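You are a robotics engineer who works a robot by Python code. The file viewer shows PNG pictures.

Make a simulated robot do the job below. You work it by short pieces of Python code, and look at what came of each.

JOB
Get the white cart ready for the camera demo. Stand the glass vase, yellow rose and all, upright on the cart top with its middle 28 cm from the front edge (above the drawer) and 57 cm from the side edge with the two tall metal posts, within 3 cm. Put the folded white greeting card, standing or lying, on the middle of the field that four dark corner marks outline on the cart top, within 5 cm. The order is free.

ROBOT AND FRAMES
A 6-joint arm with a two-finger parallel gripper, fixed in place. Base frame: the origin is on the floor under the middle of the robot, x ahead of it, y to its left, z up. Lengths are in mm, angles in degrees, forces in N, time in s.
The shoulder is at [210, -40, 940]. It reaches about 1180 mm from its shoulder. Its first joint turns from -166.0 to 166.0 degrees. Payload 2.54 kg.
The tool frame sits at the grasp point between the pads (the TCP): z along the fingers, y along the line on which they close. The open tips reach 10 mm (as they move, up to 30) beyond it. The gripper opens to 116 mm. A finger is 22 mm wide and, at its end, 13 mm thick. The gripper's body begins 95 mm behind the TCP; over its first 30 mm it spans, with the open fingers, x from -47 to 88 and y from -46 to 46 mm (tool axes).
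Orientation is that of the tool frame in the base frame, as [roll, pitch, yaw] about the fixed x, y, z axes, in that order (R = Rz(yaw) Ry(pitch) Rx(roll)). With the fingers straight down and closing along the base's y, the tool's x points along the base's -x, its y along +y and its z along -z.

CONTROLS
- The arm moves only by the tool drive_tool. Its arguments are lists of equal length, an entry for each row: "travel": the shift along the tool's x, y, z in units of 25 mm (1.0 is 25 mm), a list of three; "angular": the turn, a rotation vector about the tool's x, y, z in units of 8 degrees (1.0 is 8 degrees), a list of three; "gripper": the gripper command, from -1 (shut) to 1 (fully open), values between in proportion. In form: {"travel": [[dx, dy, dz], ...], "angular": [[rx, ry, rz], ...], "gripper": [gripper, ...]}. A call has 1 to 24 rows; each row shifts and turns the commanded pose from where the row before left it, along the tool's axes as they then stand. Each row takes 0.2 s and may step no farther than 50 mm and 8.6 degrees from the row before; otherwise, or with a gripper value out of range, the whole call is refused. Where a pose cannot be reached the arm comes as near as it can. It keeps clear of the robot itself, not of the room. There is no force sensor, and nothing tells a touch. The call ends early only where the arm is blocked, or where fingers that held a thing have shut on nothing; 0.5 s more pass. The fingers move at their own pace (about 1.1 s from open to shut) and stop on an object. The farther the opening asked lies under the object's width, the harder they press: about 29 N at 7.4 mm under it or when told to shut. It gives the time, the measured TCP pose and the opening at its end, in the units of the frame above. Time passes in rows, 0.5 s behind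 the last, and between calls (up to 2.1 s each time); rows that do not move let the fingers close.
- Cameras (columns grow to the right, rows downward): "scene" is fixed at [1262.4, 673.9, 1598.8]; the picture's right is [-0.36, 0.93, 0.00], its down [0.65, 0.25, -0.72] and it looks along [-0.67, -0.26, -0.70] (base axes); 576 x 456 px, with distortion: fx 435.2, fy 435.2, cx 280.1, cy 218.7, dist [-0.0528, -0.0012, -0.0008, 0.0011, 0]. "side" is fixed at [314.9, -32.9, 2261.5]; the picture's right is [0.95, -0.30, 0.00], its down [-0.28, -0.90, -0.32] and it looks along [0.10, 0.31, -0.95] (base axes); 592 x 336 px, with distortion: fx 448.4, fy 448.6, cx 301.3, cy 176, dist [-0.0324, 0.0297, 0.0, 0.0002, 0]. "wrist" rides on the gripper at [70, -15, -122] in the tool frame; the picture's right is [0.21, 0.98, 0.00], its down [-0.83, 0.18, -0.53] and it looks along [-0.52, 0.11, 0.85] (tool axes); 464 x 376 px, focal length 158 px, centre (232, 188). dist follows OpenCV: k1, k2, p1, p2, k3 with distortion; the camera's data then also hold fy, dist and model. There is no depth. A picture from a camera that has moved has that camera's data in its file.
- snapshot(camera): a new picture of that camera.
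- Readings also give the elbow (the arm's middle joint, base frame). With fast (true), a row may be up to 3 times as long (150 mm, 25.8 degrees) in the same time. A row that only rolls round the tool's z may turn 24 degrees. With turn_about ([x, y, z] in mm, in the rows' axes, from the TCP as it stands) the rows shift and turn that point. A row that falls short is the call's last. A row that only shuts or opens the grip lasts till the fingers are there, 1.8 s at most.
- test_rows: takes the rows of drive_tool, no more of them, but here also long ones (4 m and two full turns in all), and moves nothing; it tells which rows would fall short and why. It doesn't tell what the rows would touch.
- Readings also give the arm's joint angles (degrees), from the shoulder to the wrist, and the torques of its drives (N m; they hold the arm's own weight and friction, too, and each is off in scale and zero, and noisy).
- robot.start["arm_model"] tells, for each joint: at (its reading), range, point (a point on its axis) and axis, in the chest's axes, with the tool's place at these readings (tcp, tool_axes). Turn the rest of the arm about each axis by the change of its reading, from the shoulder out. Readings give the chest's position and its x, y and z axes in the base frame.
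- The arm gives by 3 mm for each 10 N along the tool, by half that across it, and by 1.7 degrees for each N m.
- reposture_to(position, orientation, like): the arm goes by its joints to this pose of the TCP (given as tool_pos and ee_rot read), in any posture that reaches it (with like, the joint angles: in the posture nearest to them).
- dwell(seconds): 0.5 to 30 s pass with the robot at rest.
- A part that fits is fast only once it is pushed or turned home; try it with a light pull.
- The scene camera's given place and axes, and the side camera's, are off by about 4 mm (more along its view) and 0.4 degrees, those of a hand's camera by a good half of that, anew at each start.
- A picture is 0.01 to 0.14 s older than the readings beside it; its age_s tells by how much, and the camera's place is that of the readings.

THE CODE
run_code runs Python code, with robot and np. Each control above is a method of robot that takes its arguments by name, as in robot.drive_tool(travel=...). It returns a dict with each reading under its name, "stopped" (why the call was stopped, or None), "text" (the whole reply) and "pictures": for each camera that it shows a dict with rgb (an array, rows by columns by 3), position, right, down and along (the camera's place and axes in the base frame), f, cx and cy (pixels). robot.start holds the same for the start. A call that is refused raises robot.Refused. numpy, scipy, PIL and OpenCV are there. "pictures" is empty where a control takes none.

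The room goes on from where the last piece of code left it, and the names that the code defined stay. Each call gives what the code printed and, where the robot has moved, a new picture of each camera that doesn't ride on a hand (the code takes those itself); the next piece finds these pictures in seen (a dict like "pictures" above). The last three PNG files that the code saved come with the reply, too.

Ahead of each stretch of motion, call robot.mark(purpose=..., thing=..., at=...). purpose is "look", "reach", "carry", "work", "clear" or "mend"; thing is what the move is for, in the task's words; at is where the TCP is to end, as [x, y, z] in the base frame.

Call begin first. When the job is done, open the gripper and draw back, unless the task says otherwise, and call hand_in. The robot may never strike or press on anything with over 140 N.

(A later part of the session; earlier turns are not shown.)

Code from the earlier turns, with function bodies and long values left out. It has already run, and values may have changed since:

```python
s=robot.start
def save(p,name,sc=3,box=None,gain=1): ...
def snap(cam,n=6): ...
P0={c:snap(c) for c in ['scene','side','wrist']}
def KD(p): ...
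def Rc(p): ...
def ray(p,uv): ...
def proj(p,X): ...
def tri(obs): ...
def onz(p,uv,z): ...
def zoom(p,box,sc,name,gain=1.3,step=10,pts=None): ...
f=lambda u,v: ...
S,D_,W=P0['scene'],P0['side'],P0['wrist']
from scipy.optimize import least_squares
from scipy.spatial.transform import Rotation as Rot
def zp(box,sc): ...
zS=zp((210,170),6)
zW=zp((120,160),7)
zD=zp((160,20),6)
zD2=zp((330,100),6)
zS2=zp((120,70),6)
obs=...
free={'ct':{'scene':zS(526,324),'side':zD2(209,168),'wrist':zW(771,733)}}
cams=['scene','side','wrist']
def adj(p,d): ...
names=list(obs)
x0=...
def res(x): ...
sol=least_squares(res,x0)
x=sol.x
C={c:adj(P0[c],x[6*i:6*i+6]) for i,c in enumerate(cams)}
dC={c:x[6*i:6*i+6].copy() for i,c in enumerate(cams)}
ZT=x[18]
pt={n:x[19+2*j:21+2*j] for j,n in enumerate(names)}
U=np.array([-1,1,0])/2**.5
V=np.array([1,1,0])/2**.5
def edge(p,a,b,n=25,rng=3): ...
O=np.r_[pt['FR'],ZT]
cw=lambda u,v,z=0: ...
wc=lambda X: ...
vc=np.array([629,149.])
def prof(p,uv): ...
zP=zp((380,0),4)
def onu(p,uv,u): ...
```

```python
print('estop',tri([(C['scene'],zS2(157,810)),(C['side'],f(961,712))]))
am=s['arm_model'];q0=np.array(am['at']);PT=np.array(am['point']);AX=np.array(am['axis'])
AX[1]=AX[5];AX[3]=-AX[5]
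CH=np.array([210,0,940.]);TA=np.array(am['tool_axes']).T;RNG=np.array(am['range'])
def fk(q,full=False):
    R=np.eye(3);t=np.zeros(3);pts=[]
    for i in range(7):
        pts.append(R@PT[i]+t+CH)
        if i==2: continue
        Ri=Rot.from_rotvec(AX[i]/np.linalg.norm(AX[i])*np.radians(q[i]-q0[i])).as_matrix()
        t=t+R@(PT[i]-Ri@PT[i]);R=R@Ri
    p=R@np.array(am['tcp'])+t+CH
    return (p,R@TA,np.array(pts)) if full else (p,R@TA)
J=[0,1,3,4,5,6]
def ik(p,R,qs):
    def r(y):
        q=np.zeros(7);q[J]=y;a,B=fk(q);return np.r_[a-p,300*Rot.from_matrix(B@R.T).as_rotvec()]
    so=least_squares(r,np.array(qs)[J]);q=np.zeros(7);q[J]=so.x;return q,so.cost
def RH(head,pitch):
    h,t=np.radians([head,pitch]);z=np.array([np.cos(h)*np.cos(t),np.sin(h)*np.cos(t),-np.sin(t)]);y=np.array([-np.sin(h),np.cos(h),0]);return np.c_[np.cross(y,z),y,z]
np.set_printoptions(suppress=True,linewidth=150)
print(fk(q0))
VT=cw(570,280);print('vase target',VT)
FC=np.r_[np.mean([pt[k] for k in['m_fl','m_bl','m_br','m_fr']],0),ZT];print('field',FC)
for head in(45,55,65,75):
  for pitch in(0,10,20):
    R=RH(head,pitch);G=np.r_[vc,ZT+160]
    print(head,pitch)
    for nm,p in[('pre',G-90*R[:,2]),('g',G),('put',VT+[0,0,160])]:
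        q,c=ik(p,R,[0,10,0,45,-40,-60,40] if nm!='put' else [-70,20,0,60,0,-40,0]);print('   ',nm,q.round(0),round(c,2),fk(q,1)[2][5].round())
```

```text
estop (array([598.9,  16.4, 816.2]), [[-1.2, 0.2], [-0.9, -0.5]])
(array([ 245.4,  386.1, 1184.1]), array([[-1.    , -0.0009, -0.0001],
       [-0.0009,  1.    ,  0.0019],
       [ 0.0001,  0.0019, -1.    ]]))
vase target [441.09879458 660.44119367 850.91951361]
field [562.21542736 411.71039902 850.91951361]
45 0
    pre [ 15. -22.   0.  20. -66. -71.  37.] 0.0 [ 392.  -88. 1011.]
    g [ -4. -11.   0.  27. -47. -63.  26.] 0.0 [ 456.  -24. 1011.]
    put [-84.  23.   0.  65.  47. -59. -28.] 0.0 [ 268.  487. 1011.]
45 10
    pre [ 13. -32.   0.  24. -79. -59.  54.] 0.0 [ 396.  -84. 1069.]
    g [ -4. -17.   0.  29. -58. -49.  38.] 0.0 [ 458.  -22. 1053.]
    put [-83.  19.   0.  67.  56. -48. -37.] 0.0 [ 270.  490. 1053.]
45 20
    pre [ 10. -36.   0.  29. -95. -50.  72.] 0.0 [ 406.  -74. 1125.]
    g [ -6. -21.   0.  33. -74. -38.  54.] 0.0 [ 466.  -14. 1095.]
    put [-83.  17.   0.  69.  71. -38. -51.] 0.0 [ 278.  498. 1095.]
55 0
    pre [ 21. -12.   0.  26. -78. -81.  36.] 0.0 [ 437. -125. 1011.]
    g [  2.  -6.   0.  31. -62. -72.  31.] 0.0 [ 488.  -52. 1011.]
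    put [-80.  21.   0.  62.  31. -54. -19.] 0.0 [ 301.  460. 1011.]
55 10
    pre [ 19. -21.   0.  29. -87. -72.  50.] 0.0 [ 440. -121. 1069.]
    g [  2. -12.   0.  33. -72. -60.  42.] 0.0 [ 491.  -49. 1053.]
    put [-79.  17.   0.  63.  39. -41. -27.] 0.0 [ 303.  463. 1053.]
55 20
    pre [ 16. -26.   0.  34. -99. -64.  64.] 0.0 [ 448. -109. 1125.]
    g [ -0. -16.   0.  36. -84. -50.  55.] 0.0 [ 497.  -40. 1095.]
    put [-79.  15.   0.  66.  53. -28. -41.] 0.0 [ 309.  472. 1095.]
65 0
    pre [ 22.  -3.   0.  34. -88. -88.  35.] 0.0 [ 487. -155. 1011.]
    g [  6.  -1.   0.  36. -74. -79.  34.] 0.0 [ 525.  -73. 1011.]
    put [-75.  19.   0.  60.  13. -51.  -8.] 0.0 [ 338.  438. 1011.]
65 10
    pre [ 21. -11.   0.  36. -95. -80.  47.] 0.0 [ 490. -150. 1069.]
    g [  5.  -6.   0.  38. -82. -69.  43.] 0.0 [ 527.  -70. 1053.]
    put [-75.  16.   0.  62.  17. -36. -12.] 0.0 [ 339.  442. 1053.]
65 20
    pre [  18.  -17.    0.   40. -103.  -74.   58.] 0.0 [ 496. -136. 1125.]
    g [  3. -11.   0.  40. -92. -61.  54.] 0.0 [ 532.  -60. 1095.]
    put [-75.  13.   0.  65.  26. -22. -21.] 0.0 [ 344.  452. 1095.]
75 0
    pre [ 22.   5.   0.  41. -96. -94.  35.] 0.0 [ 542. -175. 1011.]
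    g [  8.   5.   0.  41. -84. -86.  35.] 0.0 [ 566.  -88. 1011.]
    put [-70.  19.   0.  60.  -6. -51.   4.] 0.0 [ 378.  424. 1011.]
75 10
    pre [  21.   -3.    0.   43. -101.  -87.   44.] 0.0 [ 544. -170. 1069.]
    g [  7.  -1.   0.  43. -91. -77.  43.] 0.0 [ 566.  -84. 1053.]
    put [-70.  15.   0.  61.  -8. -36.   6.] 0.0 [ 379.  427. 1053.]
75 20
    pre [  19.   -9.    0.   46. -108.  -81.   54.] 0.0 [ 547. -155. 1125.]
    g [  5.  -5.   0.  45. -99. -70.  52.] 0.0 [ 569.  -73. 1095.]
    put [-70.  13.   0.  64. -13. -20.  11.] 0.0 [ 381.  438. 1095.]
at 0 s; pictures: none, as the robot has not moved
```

```python
from scipy.spatial.transform import Slerp
def pose(r): return np.array(r['tool_pos'],float),Rot.from_euler('xyz',r['ee_rot'],degrees=True).as_matrix()
cur=pose(s)
def rows(path,start=None):
    p,R=start or cur;T=[];A=[];G=[]
    for p2,R2,g in path:
        T.append((R.T@(p2-p)/25).tolist());A.append((np.degrees(Rot.from_matrix(R.T@R2).as_rotvec())/8).tolist());G.append(float(g));p,R=p2,R2
    return dict(travel=T,angular=A,gripper=G)
def ease(n,a=.3):
    t=(np.arange(n)+.5)/n;v=np.minimum(1,np.minimum(t,1-t)/a);v=np.sin(v*np.pi/2);return np.cumsum(v)/v.sum()
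def bez(P,t):
    P=[np.array(p,float) for p in P]
    while len(P)>1:P=[a*(1-t)+b*t for a,b in zip(P,P[1:])]
    return P[0]
def curve(P,R0,R1,n,g0,g1=None,rs=(0,1)):
    g1=g0 if g1 is None else g1
    sl=Slerp([0,1],Rot.from_matrix([R0,R1]))
    return [(bez(P,t),sl(np.clip((t-rs[0])/(rs[1]-rs[0]),0,1)).as_matrix(),g0+(g1-g0)*t) for t in np.clip(ease(n),0,1)]
HP=np.array([[x_,y_,z_] for x_ in(-12,12) for y_ in(-78,-58,58,78) for z_ in(12,-20,-60)]+[[x_,y_,z_] for x_ in(-47,0,45,90) for y_ in(-48,0,48) for z_ in(-95,-125,-160)]+[[x_,y_,z_] for x_ in(-55,0,55) for y_ in(-55,0,55) for z_ in(-200,-245,-290)])
def check(path,qs,vase,rose):
    q=np.array(qs,float)
    for p,R,g in path:
        q,c=ik(p,R,q);H=p+HP@R.T
        dv=np.hypot(np.maximum(0,np.linalg.norm(H[:,:2]-vase[:2],axis=1)-46),np.maximum(0,H[:,2]-ZT-238)).min()
        dr=np.hypot(np.maximum(0,np.linalg.norm(H[:,:2]-rose[:2],axis=1)-55),np.maximum(0,abs(H[:,2]-1148)-38)).min()
        print(p.round(),q.round(),round(c,1),'table',round(H[:,2].min()-ZT),'vase',round(dv),'rose',round(dr))
    return q
def go(path):
    global cur,last
    r=robot.drive_tool(**rows(path));last=r;print(r['text'])
    m=pose(r);print('off',(m[0]-path[-1][0]).round(1),np.degrees(Rot.from_matrix(m[1]@path[-1][1].T).as_rotvec()).round(2))
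    cur=(path[-1][0],path[-1][1]) if not r['stopped'] else m
    return r
Rg=RH(-25,0);G=np.r_[vc,ZT+160];PRE=G-100*Rg[:,2];rose=np.array([586,193,1150])
path1=curve([cur[0],[330,330,1100],PRE-100*Rg[:,2],PRE],cur[1],Rg,18,1)
q=check(path1,q0,vc,rose)
rw=rows(path1);print(np.linalg.norm(rw['travel'],axis=1).max()*25,np.linalg.norm(rw['angular'],axis=1).max()*8)
print(robot.test_rows(**rw)['text'])
later=[(G,Rg,1),(G+[0,0,40],Rg,1),(VT+[0,0,200],RH(45,0),1),(VT+[0,0,160],RH(45,0),1),(VT+[0,0,160]-130*RH(45,0)[:,2],RH(45,0),1)]
check(later,q,vc,rose)
print(robot.test_rows(**rows(path1+later))['text'])
```

```text
[ 251.  385. 1180.] [-85.  -8.   0.  83.  -1.  90.  85.] 0.0 table 316 vase 362 rose 283
[ 258.  380. 1172.] [-85.  -9.   0.  81.  -4.  89.  86.] 0.0 table 308 vase 352 rose 278
[ 270.  371. 1161.] [-86.  -9.   0.  79.  -8.  88.  88.] 0.0 table 294 vase 336 rose 265
[ 287.  359. 1146.] [-87. -10.   0.  76. -13.  88.  91.] 0.0 table 277 vase 315 rose 247
[ 306.  345. 1129.] [-88. -11.   0.  72. -19.  87.  94.] 0.0 table 258 vase 292 rose 226
[ 326.  330. 1112.] [-88. -12.   0.  69. -25.  86.  97.] 0.0 table 239 vase 268 rose 204
[ 347.  315. 1096.] [-88. -13.   0.  65. -31.  86. 101.] 0.0 table 222 vase 244 rose 183
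[ 368.  299. 1080.] [-88. -13.   0.  61. -37.  85. 104.] 0.0 table 206 vase 222 rose 164
[ 390.  284. 1066.] [-88. -13.   0.  57. -43.  85. 109.] 0.0 table 191 vase 199 rose 145
[ 412.  268. 1053.] [-87. -12.   0.  53. -49.  85. 113.] 0.0 table 178 vase 177 rose 128
[ 433.  253. 1041.] [-86. -11.   0.  50. -55.  85. 118.] 0.0 table 160 vase 155 rose 115
[ 455.  239. 1031.] [-84.  -9.   0.  47. -61.  86. 123.] 0.0 table 136 vase 133 rose 105
[ 476.  225. 1022.] [-82.  -7.   0.  44. -67.  87. 128.] 0.0 table 115 vase 113 rose 99
[ 497.  213. 1016.] [-79.  -4.   0.  42. -73.  89. 133.] 0.0 table 97 vase 94 rose 93
[ 514.  204. 1013.] [-76.  -1.   0.  41. -77.  91. 138.] 0.0 table 84 vase 79 rose 90
[ 527.  197. 1011.] [-74.   1.   0.  41. -81.  92. 142.] 0.0 table 76 vase 68 rose 88
[ 536.  193. 1011.] [-73.   3.   0.  40. -83.  94. 144.] 0.0 table 71 vase 62 rose 87
[ 538.  191. 1011.] [-72.   4.   0.  40. -84.  94. 145.] 0.0 table 70 vase 59 rose 87
30.720322613737604 6.578505864788705
every row is in reach
[ 629.  149. 1011.] [-56.   4.   0.  41. -97.  85. 145.] 0.0 table 70 vase 13 rose 52
[ 629.  149. 1051.] [-56.  -1.   0.  42. -97.  84. 139.] 0.0 table 110 vase 13 rose 12
[ 441.  660. 1051.] [ -84.   19.    0.   66. -131.   56.  147.] 0.0 table 110 vase 394 rose 323
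[ 441.  660. 1011.] [ -84.   23.    0.   65. -133.   59.  152.] 0.0 table 70 vase 394 rose 326
[ 349.  569. 1011.] [ -94.   13.    0.   52. -124.   67.  150.] 0.0 table 70 vase 372 rose 314
every row is in reach
at 0 s; pictures: scene, side
```

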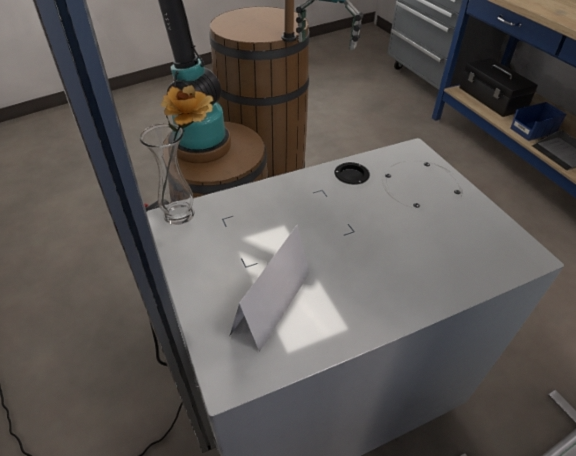

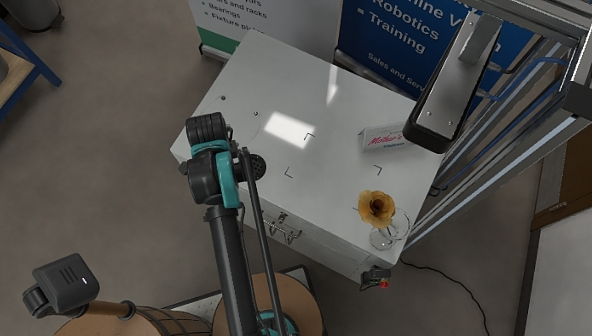

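```python
robot.mark(purpose='reach',thing='glass vase',at=G.round().tolist())
r=go(path1)
def snapc(c,n=4):
    p=snap(c,n)
    return adj(p,dC[c]) if c!='wrist' else p
W1=snapc('wrist');S1=snapc('scene');D1=snapc('side')
def circ(c,z,r,n=24): return [[c[0]+r*np.cos(a),c[1]+r*np.sin(a),z] for a in np.linspace(0,2*np.pi,n,endpoint=False)]
def vpts(c,z0=None):
    z0=ZT if z0 is None else z0
    return circ(c,z0,37)+circ(c,z0+160,23.5,12)+circ(c,z0+235,45)
zoom(W1,(0,0,464,376),3,'a.png',1.3,40,proj(W1,vpts(vc)))
zoom(S1,(110,60,330,260),5,'b.png',1.3,20,proj(S1,vpts(vc)+[cur[0]]))
zoom(D1,(260,150,440,290),6,'c.png',1.3,20,proj(D1,vpts(vc)+[cur[0]]))
```

```text
clock: 4.5
tool_pos: [535.5, 190.0, 1011.2]
ee_rot: [-98.4, 89.7, -123.5]
width: 115.5
joint angles: [-72.8, 12.1, 0.0, 156.8, -90.0, 97.8, 89.7]
joint torques: [-0.75, -12.16, 0.52, -9.12, -1.8, -0.01, 0.14]
elbow: [236.2, 48.0, 1373.0]
joints allow a turn about the tool's z of: [80.0, -260.0]
chest position: [209.8, 0.2, 940.4]
chest axes: [[1.0, 0.0, -0.0005], [0.0, 1.0, -0.0006], [0.0005, 0.0006, 1.0]]
off [-2.9 -1.3  0.3] [-0.25  0.17 -0.1 ]
at 4 s; pictures: scene, side, a.png, b.png, c.png
```

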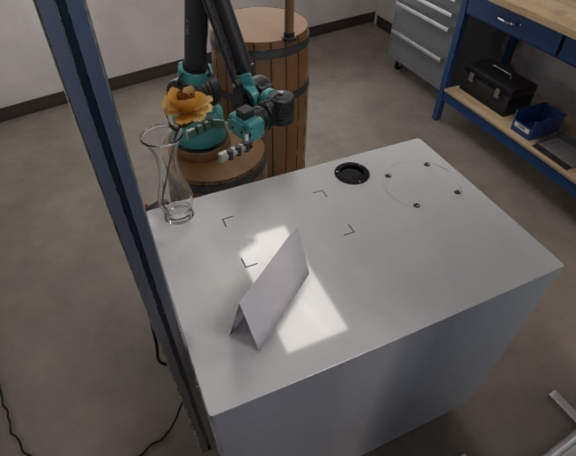

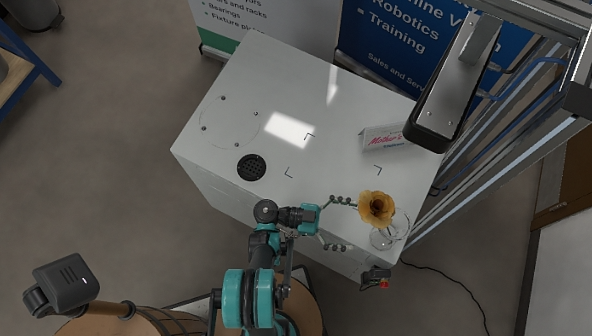

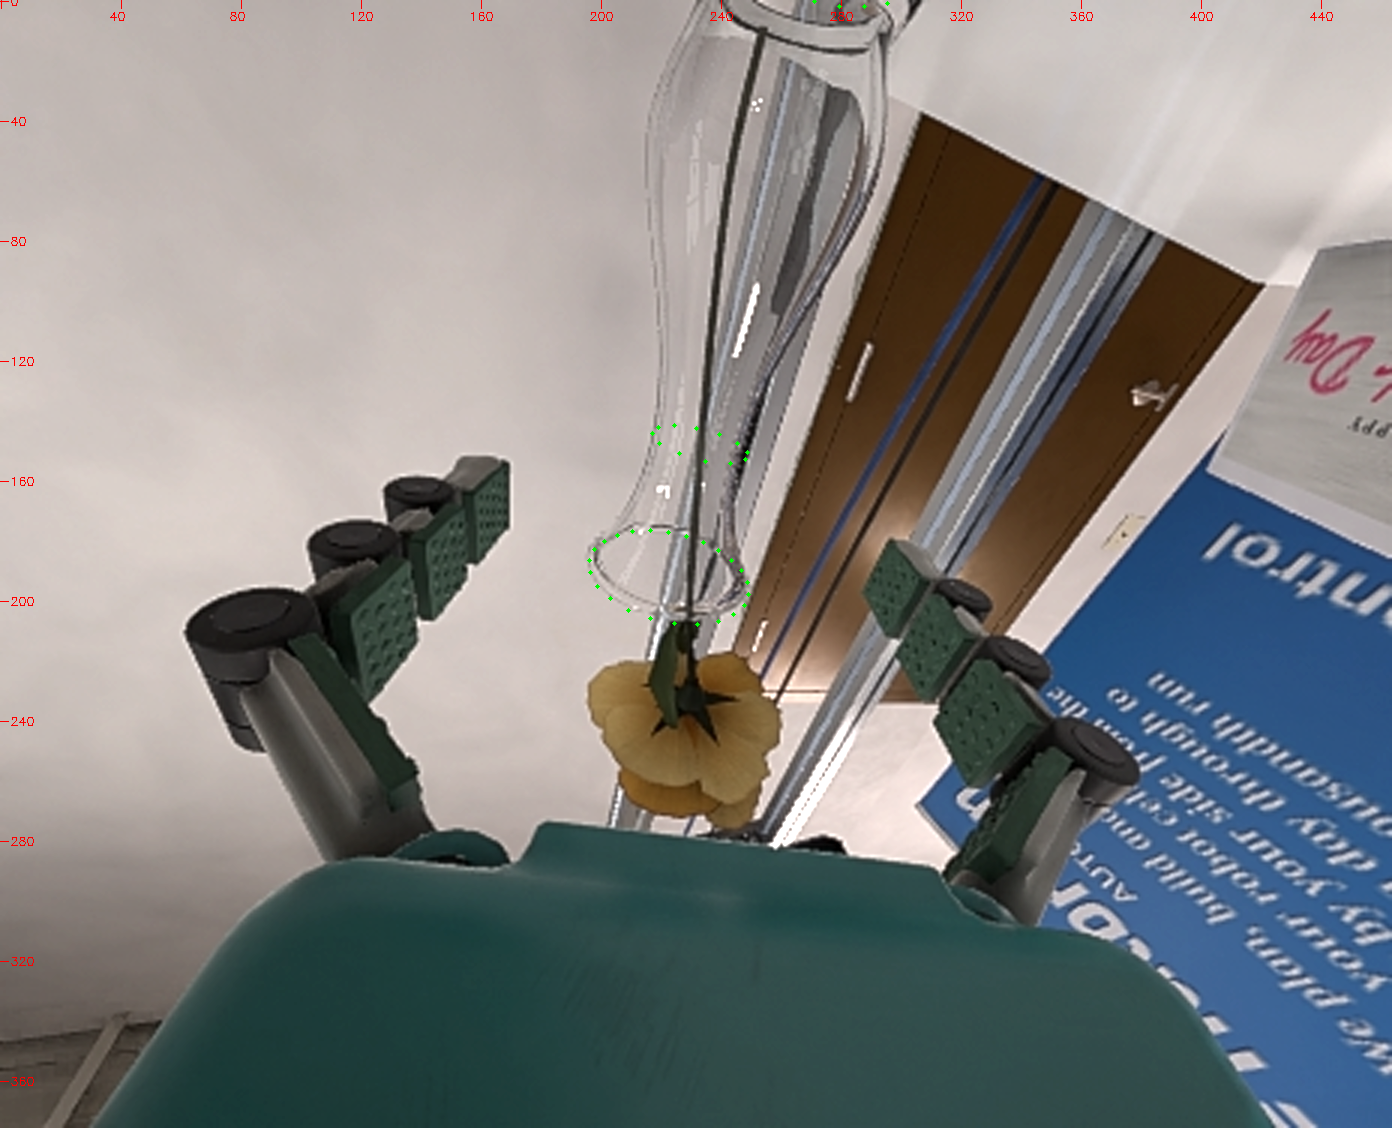

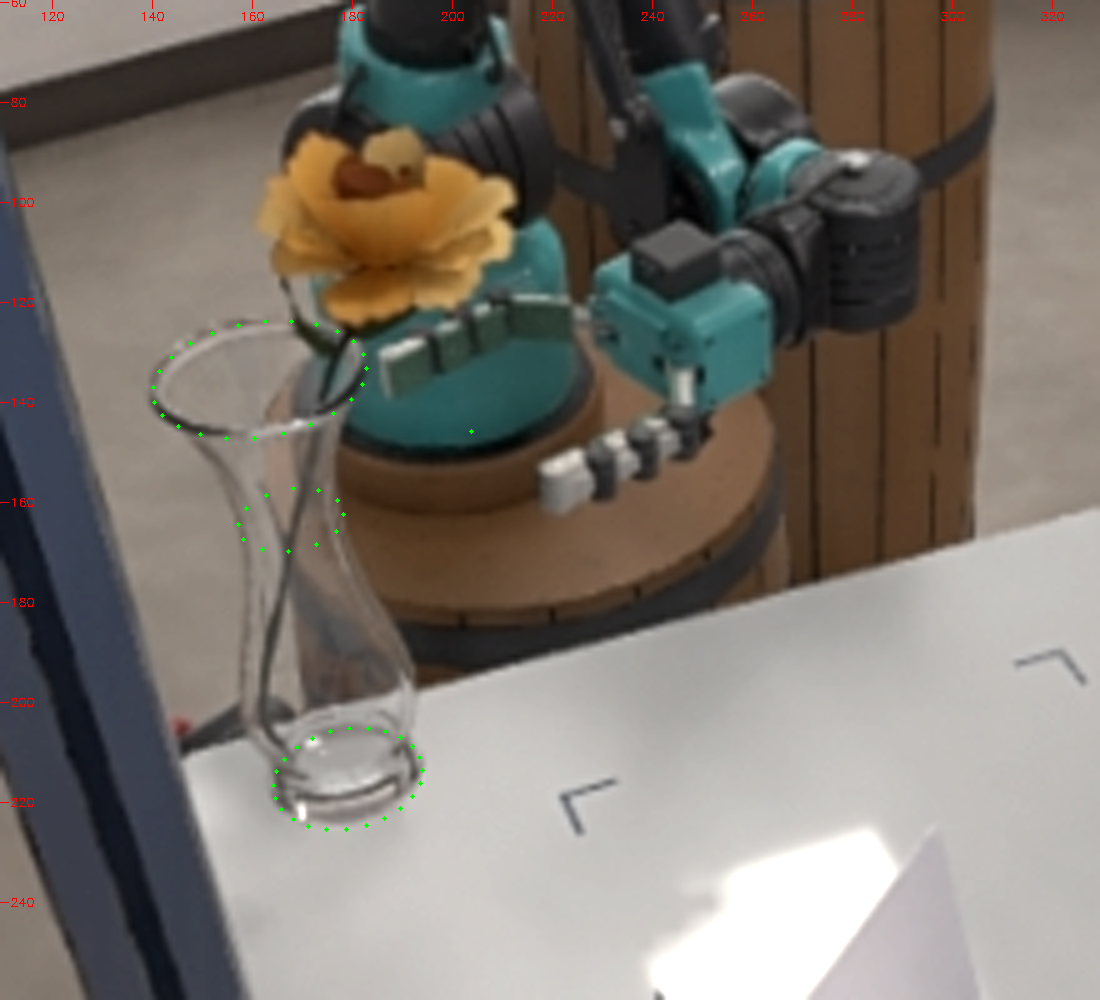

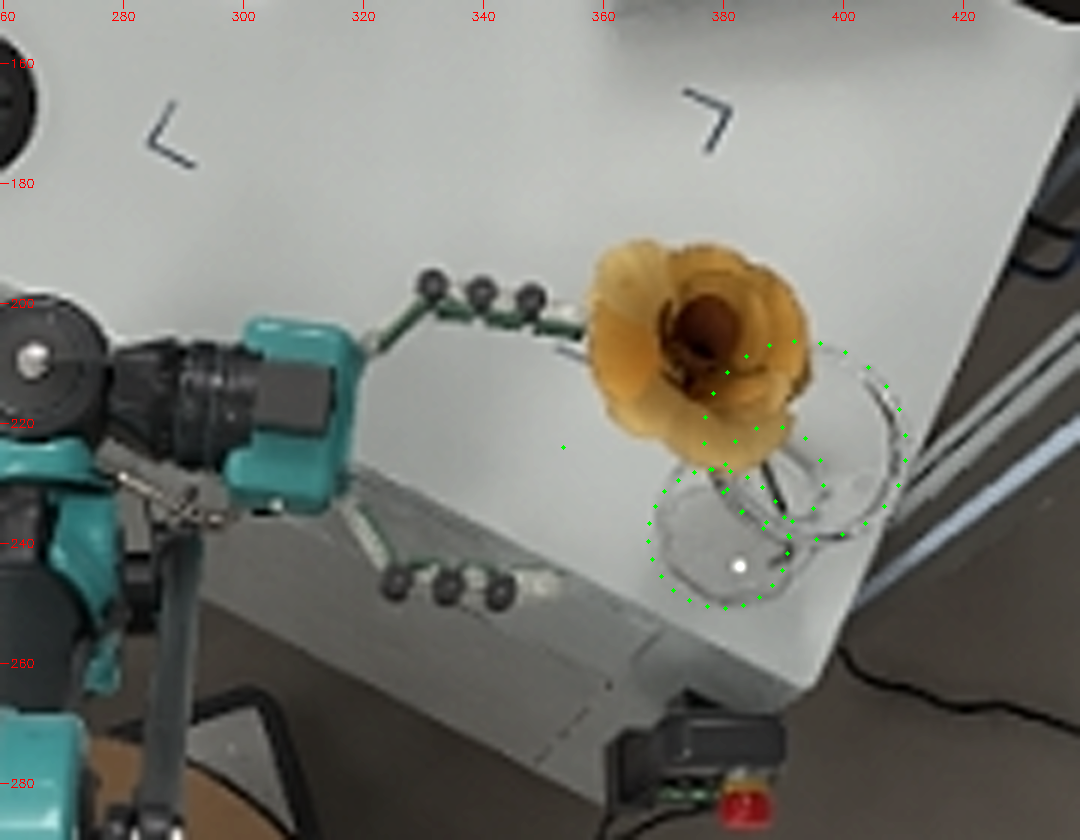

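```python
cur=(cur[0]+np.array([-2.5,-1.0,0]),cur[1])
G2=G-0.5*Rg[:,1]
path=curve([cur[0],G2],Rg,Rg,8,1)+[(G2,Rg,1),(G2,Rg,-1)]
r=go(path)
W2=snapc('wrist');S2=snapc('scene');D2=snapc('side')
zoom(W2,(0,0,464,376),2,'a.png',1.3,40,proj(W2,vpts(vc)))
zoom(S2,(110,60,330,260),5,'b.png',1.3,20,proj(S2,vpts(vc)+[cur[0]]))
zoom(D2,(260,150,440,290),6,'c.png',1.3,20,proj(D2,vpts(vc)+[cur[0]]))
```

```text
clock: 8.1
tool_pos: [629.7, 147.2, 1012.2]
ee_rot: [-12.3, 89.8, -37.1]
width: 47.5
joint angles: [-55.9, 12.2, 0.0, 156.6, -90.2, 80.9, 90.0]
joint torques: [-1.02, -12.52, 1.04, -9.05, -1.75, 0.03, 0.14]
elbow: [262.3, 34.3, 1375.1]
joints allow a turn about the tool's z of: [80.0, -260.0]
chest position: [209.9, 0.1, 940.4]
chest axes: [[1.0, 0.0, -0.0006], [0.0, 1.0, -0.0004], [0.0006, 0.0004, 1.0]]
off [ 0.9 -1.3  1.3] [-0.12 -0.16  0.2 ]
at 8 s; pictures: scene, side, a.png, b.png, c.png
```

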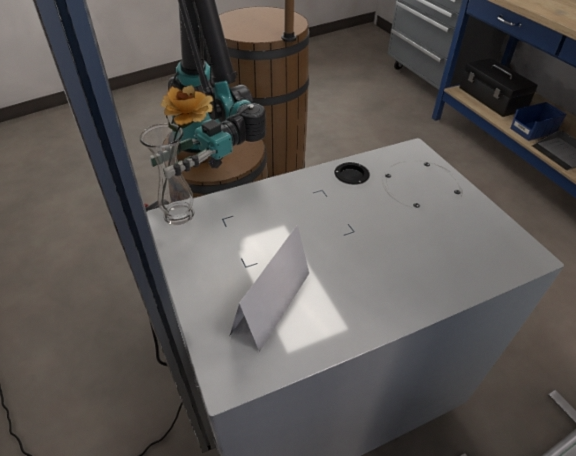

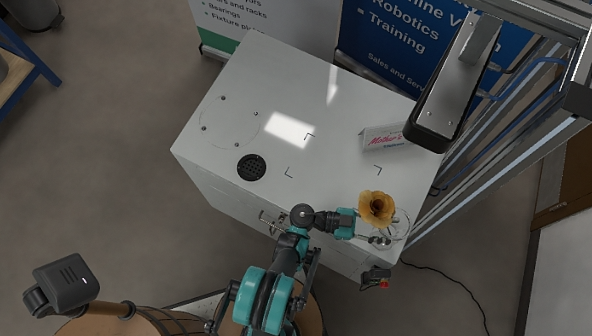

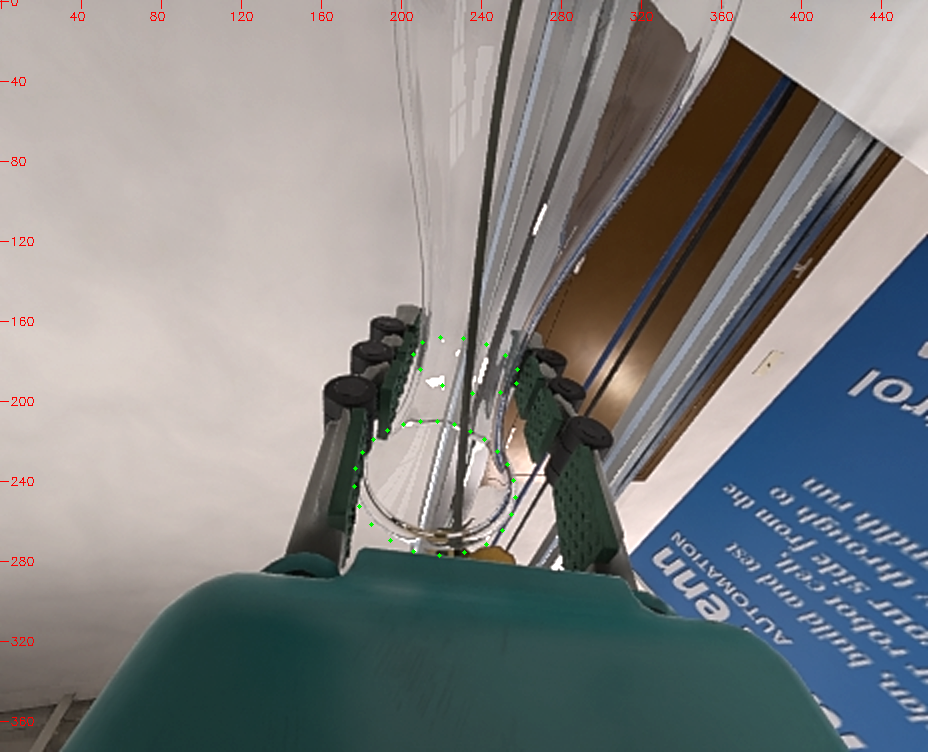

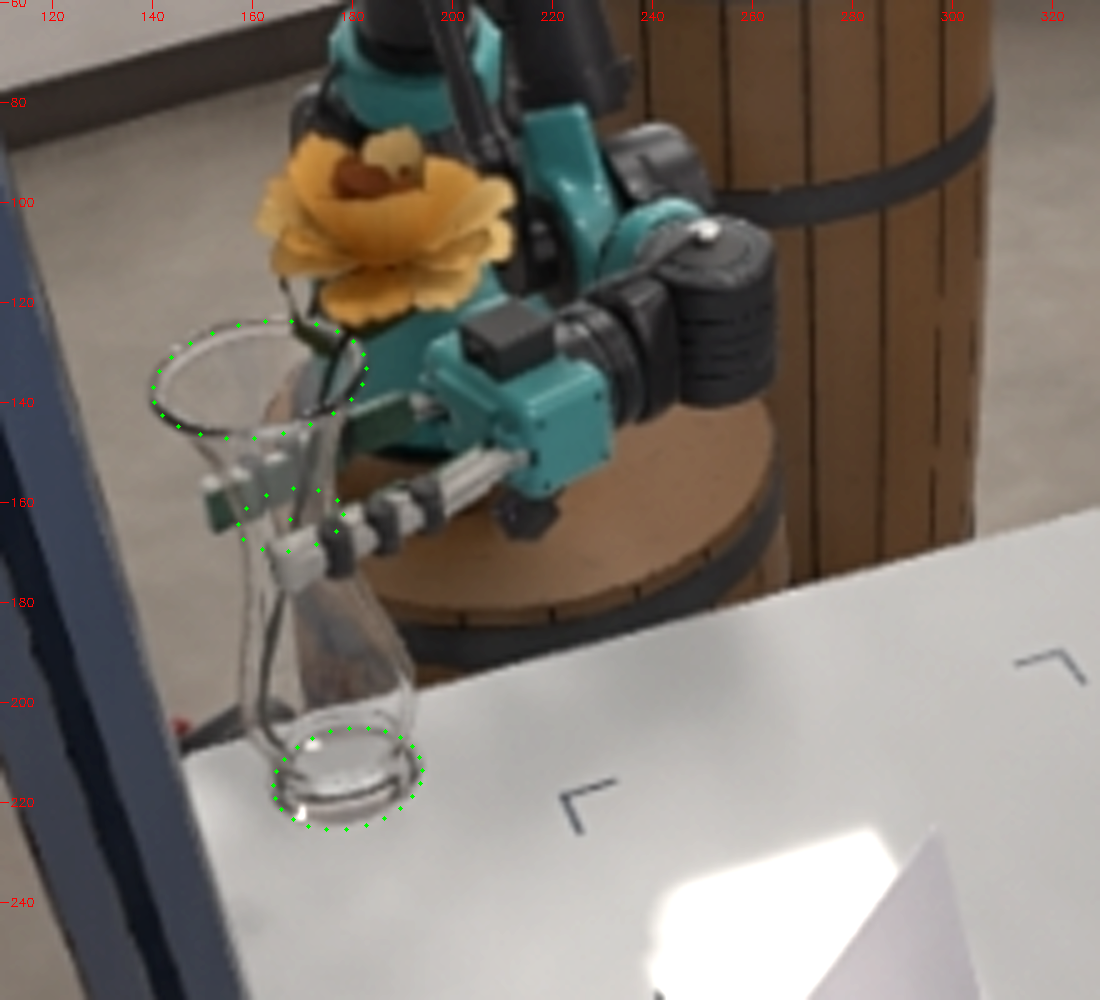

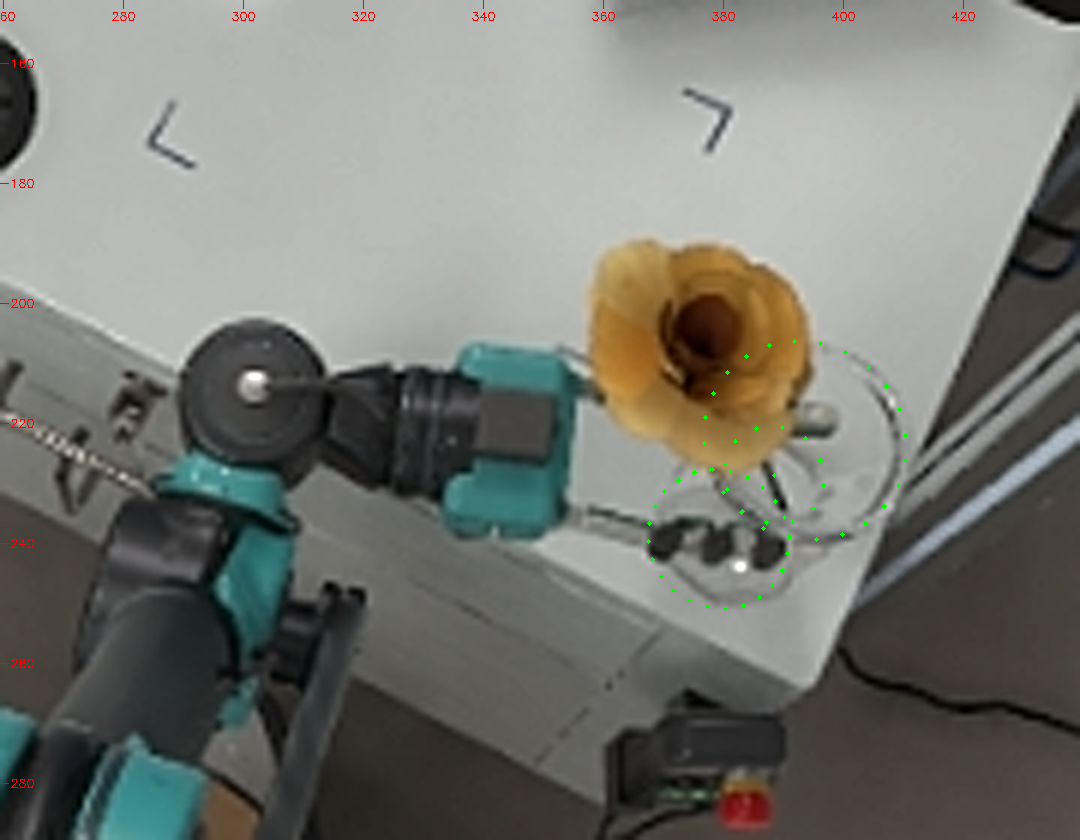

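```python
from scipy.interpolate import BSpline
def spline(P,n,a=.3):
    P=np.array(P,float);k=min(3,len(P)-1);kn=np.r_[[0]*k,np.linspace(0,1,len(P)-k+1),[1]*k]
    X=BSpline(kn,P,k)(np.linspace(0,1,600));L=np.r_[0,np.cumsum(np.linalg.norm(np.diff(X,axis=0),axis=1))]
    e=np.clip(ease(n,a),0,1);return np.stack([np.interp(e*L[-1],L,X[:,i]) for i in range(3)],1),e
sm=lambda t:(lambda u:u*u*(3-2*u))(np.clip(t,0,1))
PUT=np.r_[VT[:2],G2[2]];d=PUT-G2
X,e=spline([G2,G2+[0,0,30],G2+.06*d+[0,0,50],G2+.5*d+[0,0,52],PUT-.05*d+[0,0,48],PUT+[0,0,35],PUT+[0,0,18]],24,.4)
path=[(p,RH(-25+70*sm((t-.04)/.92),0),-1) for p,t in zip(X,e)]
rw=rows(path);print(np.linalg.norm(rw['travel'],axis=1).max()*25,np.linalg.norm(rw['angular'],axis=1).max()*8);print(X[:6].round())
t=robot.test_rows(**rw)['text'];print(t)
if 'every row' in t:
    robot.mark(purpose='carry',thing='glass vase',at=PUT.round().tolist())
    r=go(path)
    W3=snapc('wrist');S3=snapc('scene');D3=snapc('side')
    zoom(W3,(0,0,464,376),2,'a.png',1.3,40,proj(W3,vpts(VT,ZT+18)))
    zoom(S3,(300,50,500,250),5,'b.png',1.3,20,proj(S3,vpts(VT,ZT+18)+[cur[0]]))
    zoom(D3,(210,50,350,190),7,'c.png',1.3,20,proj(D3,vpts(VT,ZT+18)+[cur[0]]))
```

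```text
34.18672833886546 6.662592139725099
[[ 629.  149. 1014.]
 [ 628.  149. 1022.]
 [ 627.  154. 1035.]
 [ 622.  167. 1046.]
 [ 614.  188. 1053.]
 [ 605.  213. 1057.]]
every row is in reach
clock: 14.1
tool_pos: [443.6, 661.1, 1029.6]
ee_rot: [-163.4, 89.8, -118.8]
width: 47.5
joint angles: [-83.7, 24.9, 0.0, 142.0, -89.7, 39.0, 89.7]
joint torques: [-0.53, -23.8, 0.73, -15.1, -1.94, -0.08, 0.2]
elbow: [231.1, 145.7, 1342.6]
joints allow a turn about the tool's z of: [80.0, -260.0]
chest position: [210.8, 0.5, 937.9]
chest axes: [[1.0, 0.0, -0.0006], [0.0, 1.0, -0.0015], [0.0006, 0.0015, 1.0]]
off [2.5 0.7 0.7] [-0.18  0.1  -0.4 ]
at 14 s; pictures: scene, side, a.png, b.png, c.png
```

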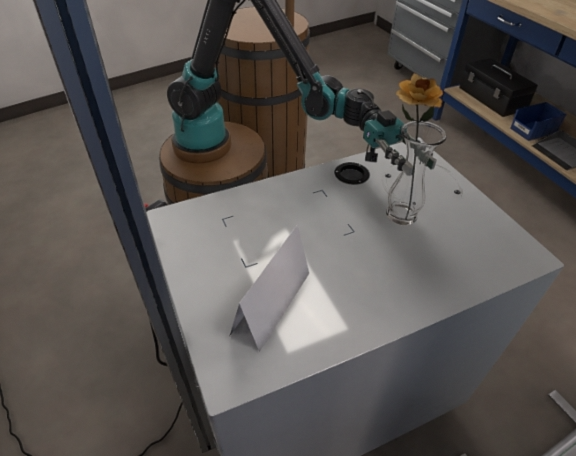

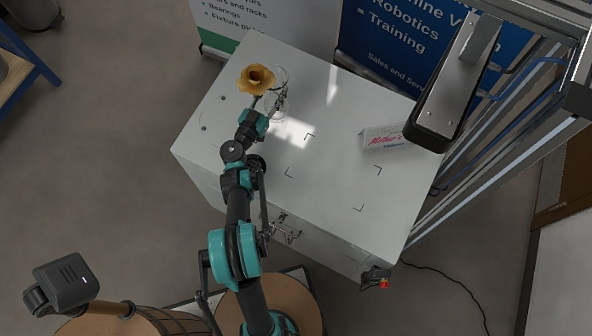

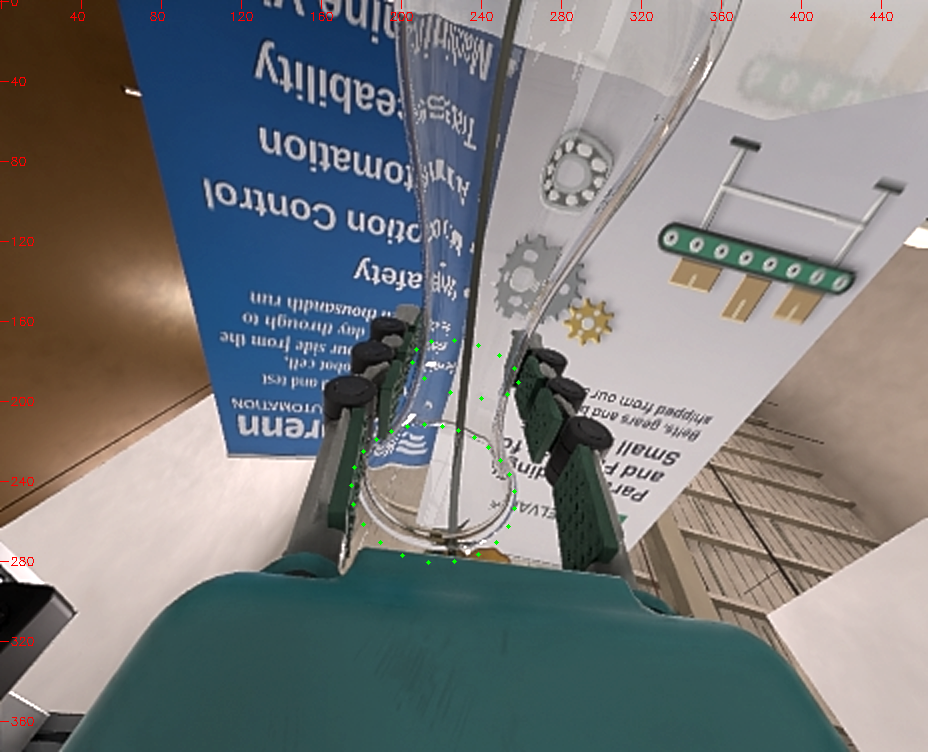

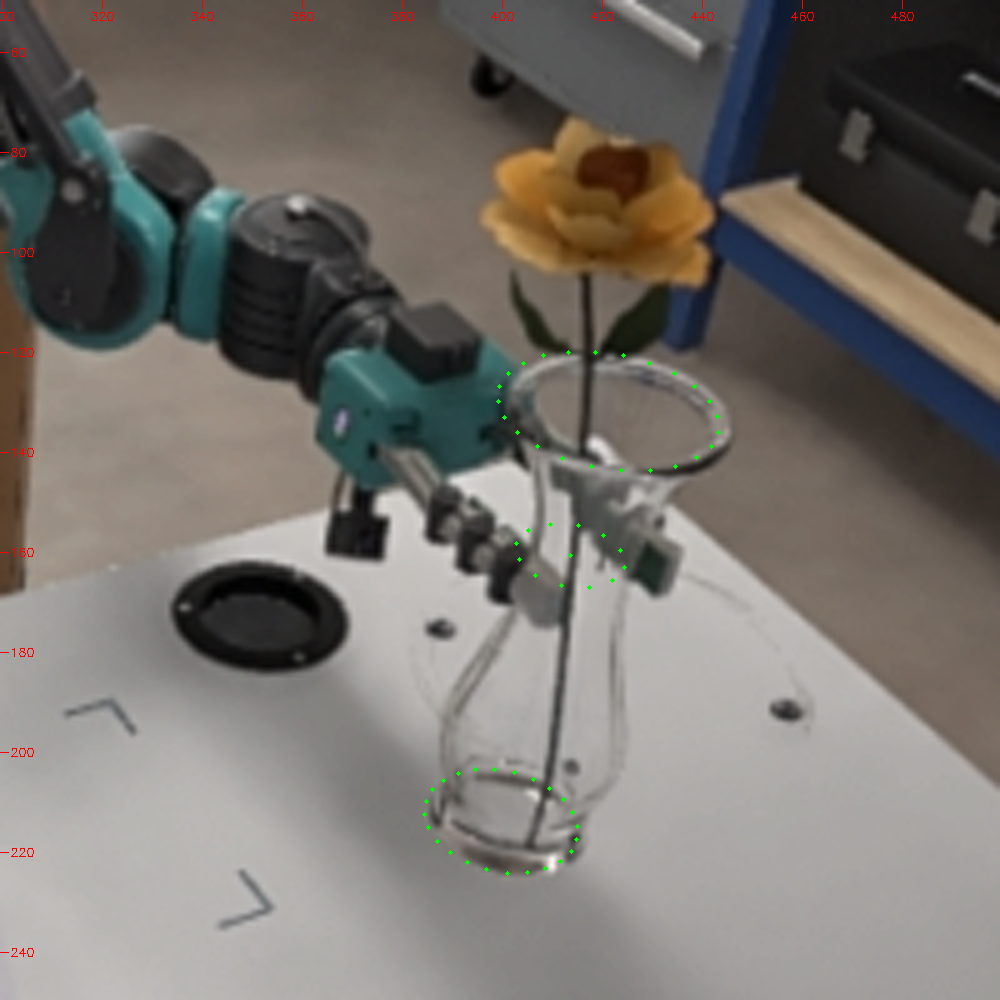

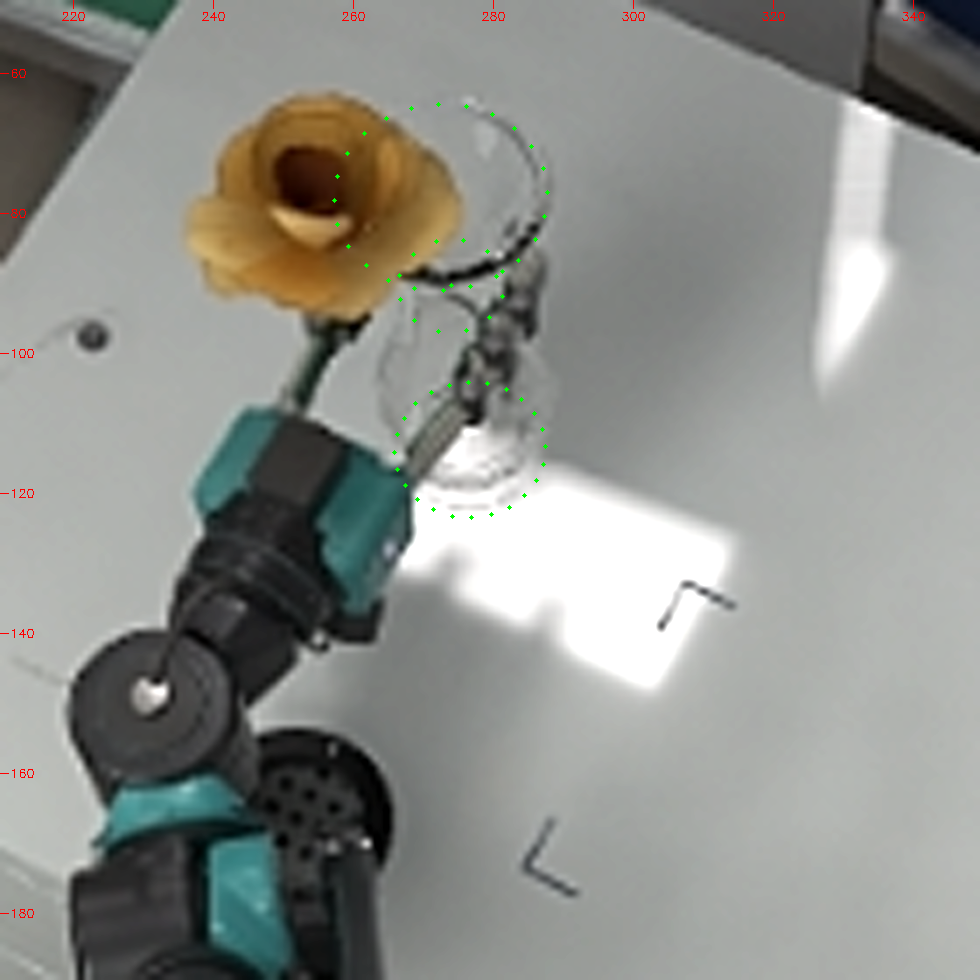

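```python
Rp=cur[1];P=PUT+[-1.5,-1,-0.5]
r=go(curve([cur[0],P],Rp,Rp,6,-1))
robot.mark(purpose='clear',thing='glass vase',at=(P-100*Rp[:,2]).round().tolist())
r=go([(P,Rp,1)])
S4=snapc('scene');D4=snapc('side')
zoom(S4,(300,50,500,250),5,'a.png',1.3,20,proj(S4,vpts(VT)+[cur[0]]))
zoom(D4,(210,50,350,190),7,'b.png',1.3,20,proj(D4,vpts(VT)+[cur[0]]))
zoom(S4,(210,200,330,360),7,'c.png',1.2,10)
```

```text
clock: 15.5
tool_pos: [440.1, 659.7, 1013.6]
ee_rot: [-87.7, 89.8, -43.0]
width: 47.5
joint angles: [-84.0, 27.0, 0.0, 144.9, -90.1, 39.4, 90.0]
joint torques: [-0.58, -22.67, 1.04, -11.73, 0.15, -0.19, 0.18]
elbow: [230.0, 161.1, 1334.7]
joints allow a turn about the tool's z of: [80.0, -260.0]
chest position: [210.7, 0.1, 937.9]
chest axes: [[1.0, 0.0, -0.0004], [0.0, 1.0, -0.001], [0.0004, 0.001, 1.0]]
off [0.5 0.3 3.2] [-0.14 -0.15 -0.3 ]
clock: 16.9
tool_pos: [440.6, 661.0, 1010.3]
ee_rot: [-90.6, 89.9, -46.0]
width: 116.0
joint angles: [-84.0, 27.2, 0.0, 145.1, -90.1, 39.4, 90.0]
joint torques: [-0.65, -24.32, 0.66, -13.17, -1.18, -0.07, 0.11]
elbow: [230.8, 161.3, 1335.7]
joints allow a turn about the tool's z of: [80.0, -260.0]
chest position: [210.8, 0.4, 937.9]
chest axes: [[1.0, 0.0, -0.0005], [0.0, 1.0, -0.0014], [0.0005, 0.0014, 1.0]]
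off [ 1.   1.6 -0.1] [-0.07 -0.07 -0.4 ]
at 17 s; pictures: scene, side, a.png, b.png, c.png
```

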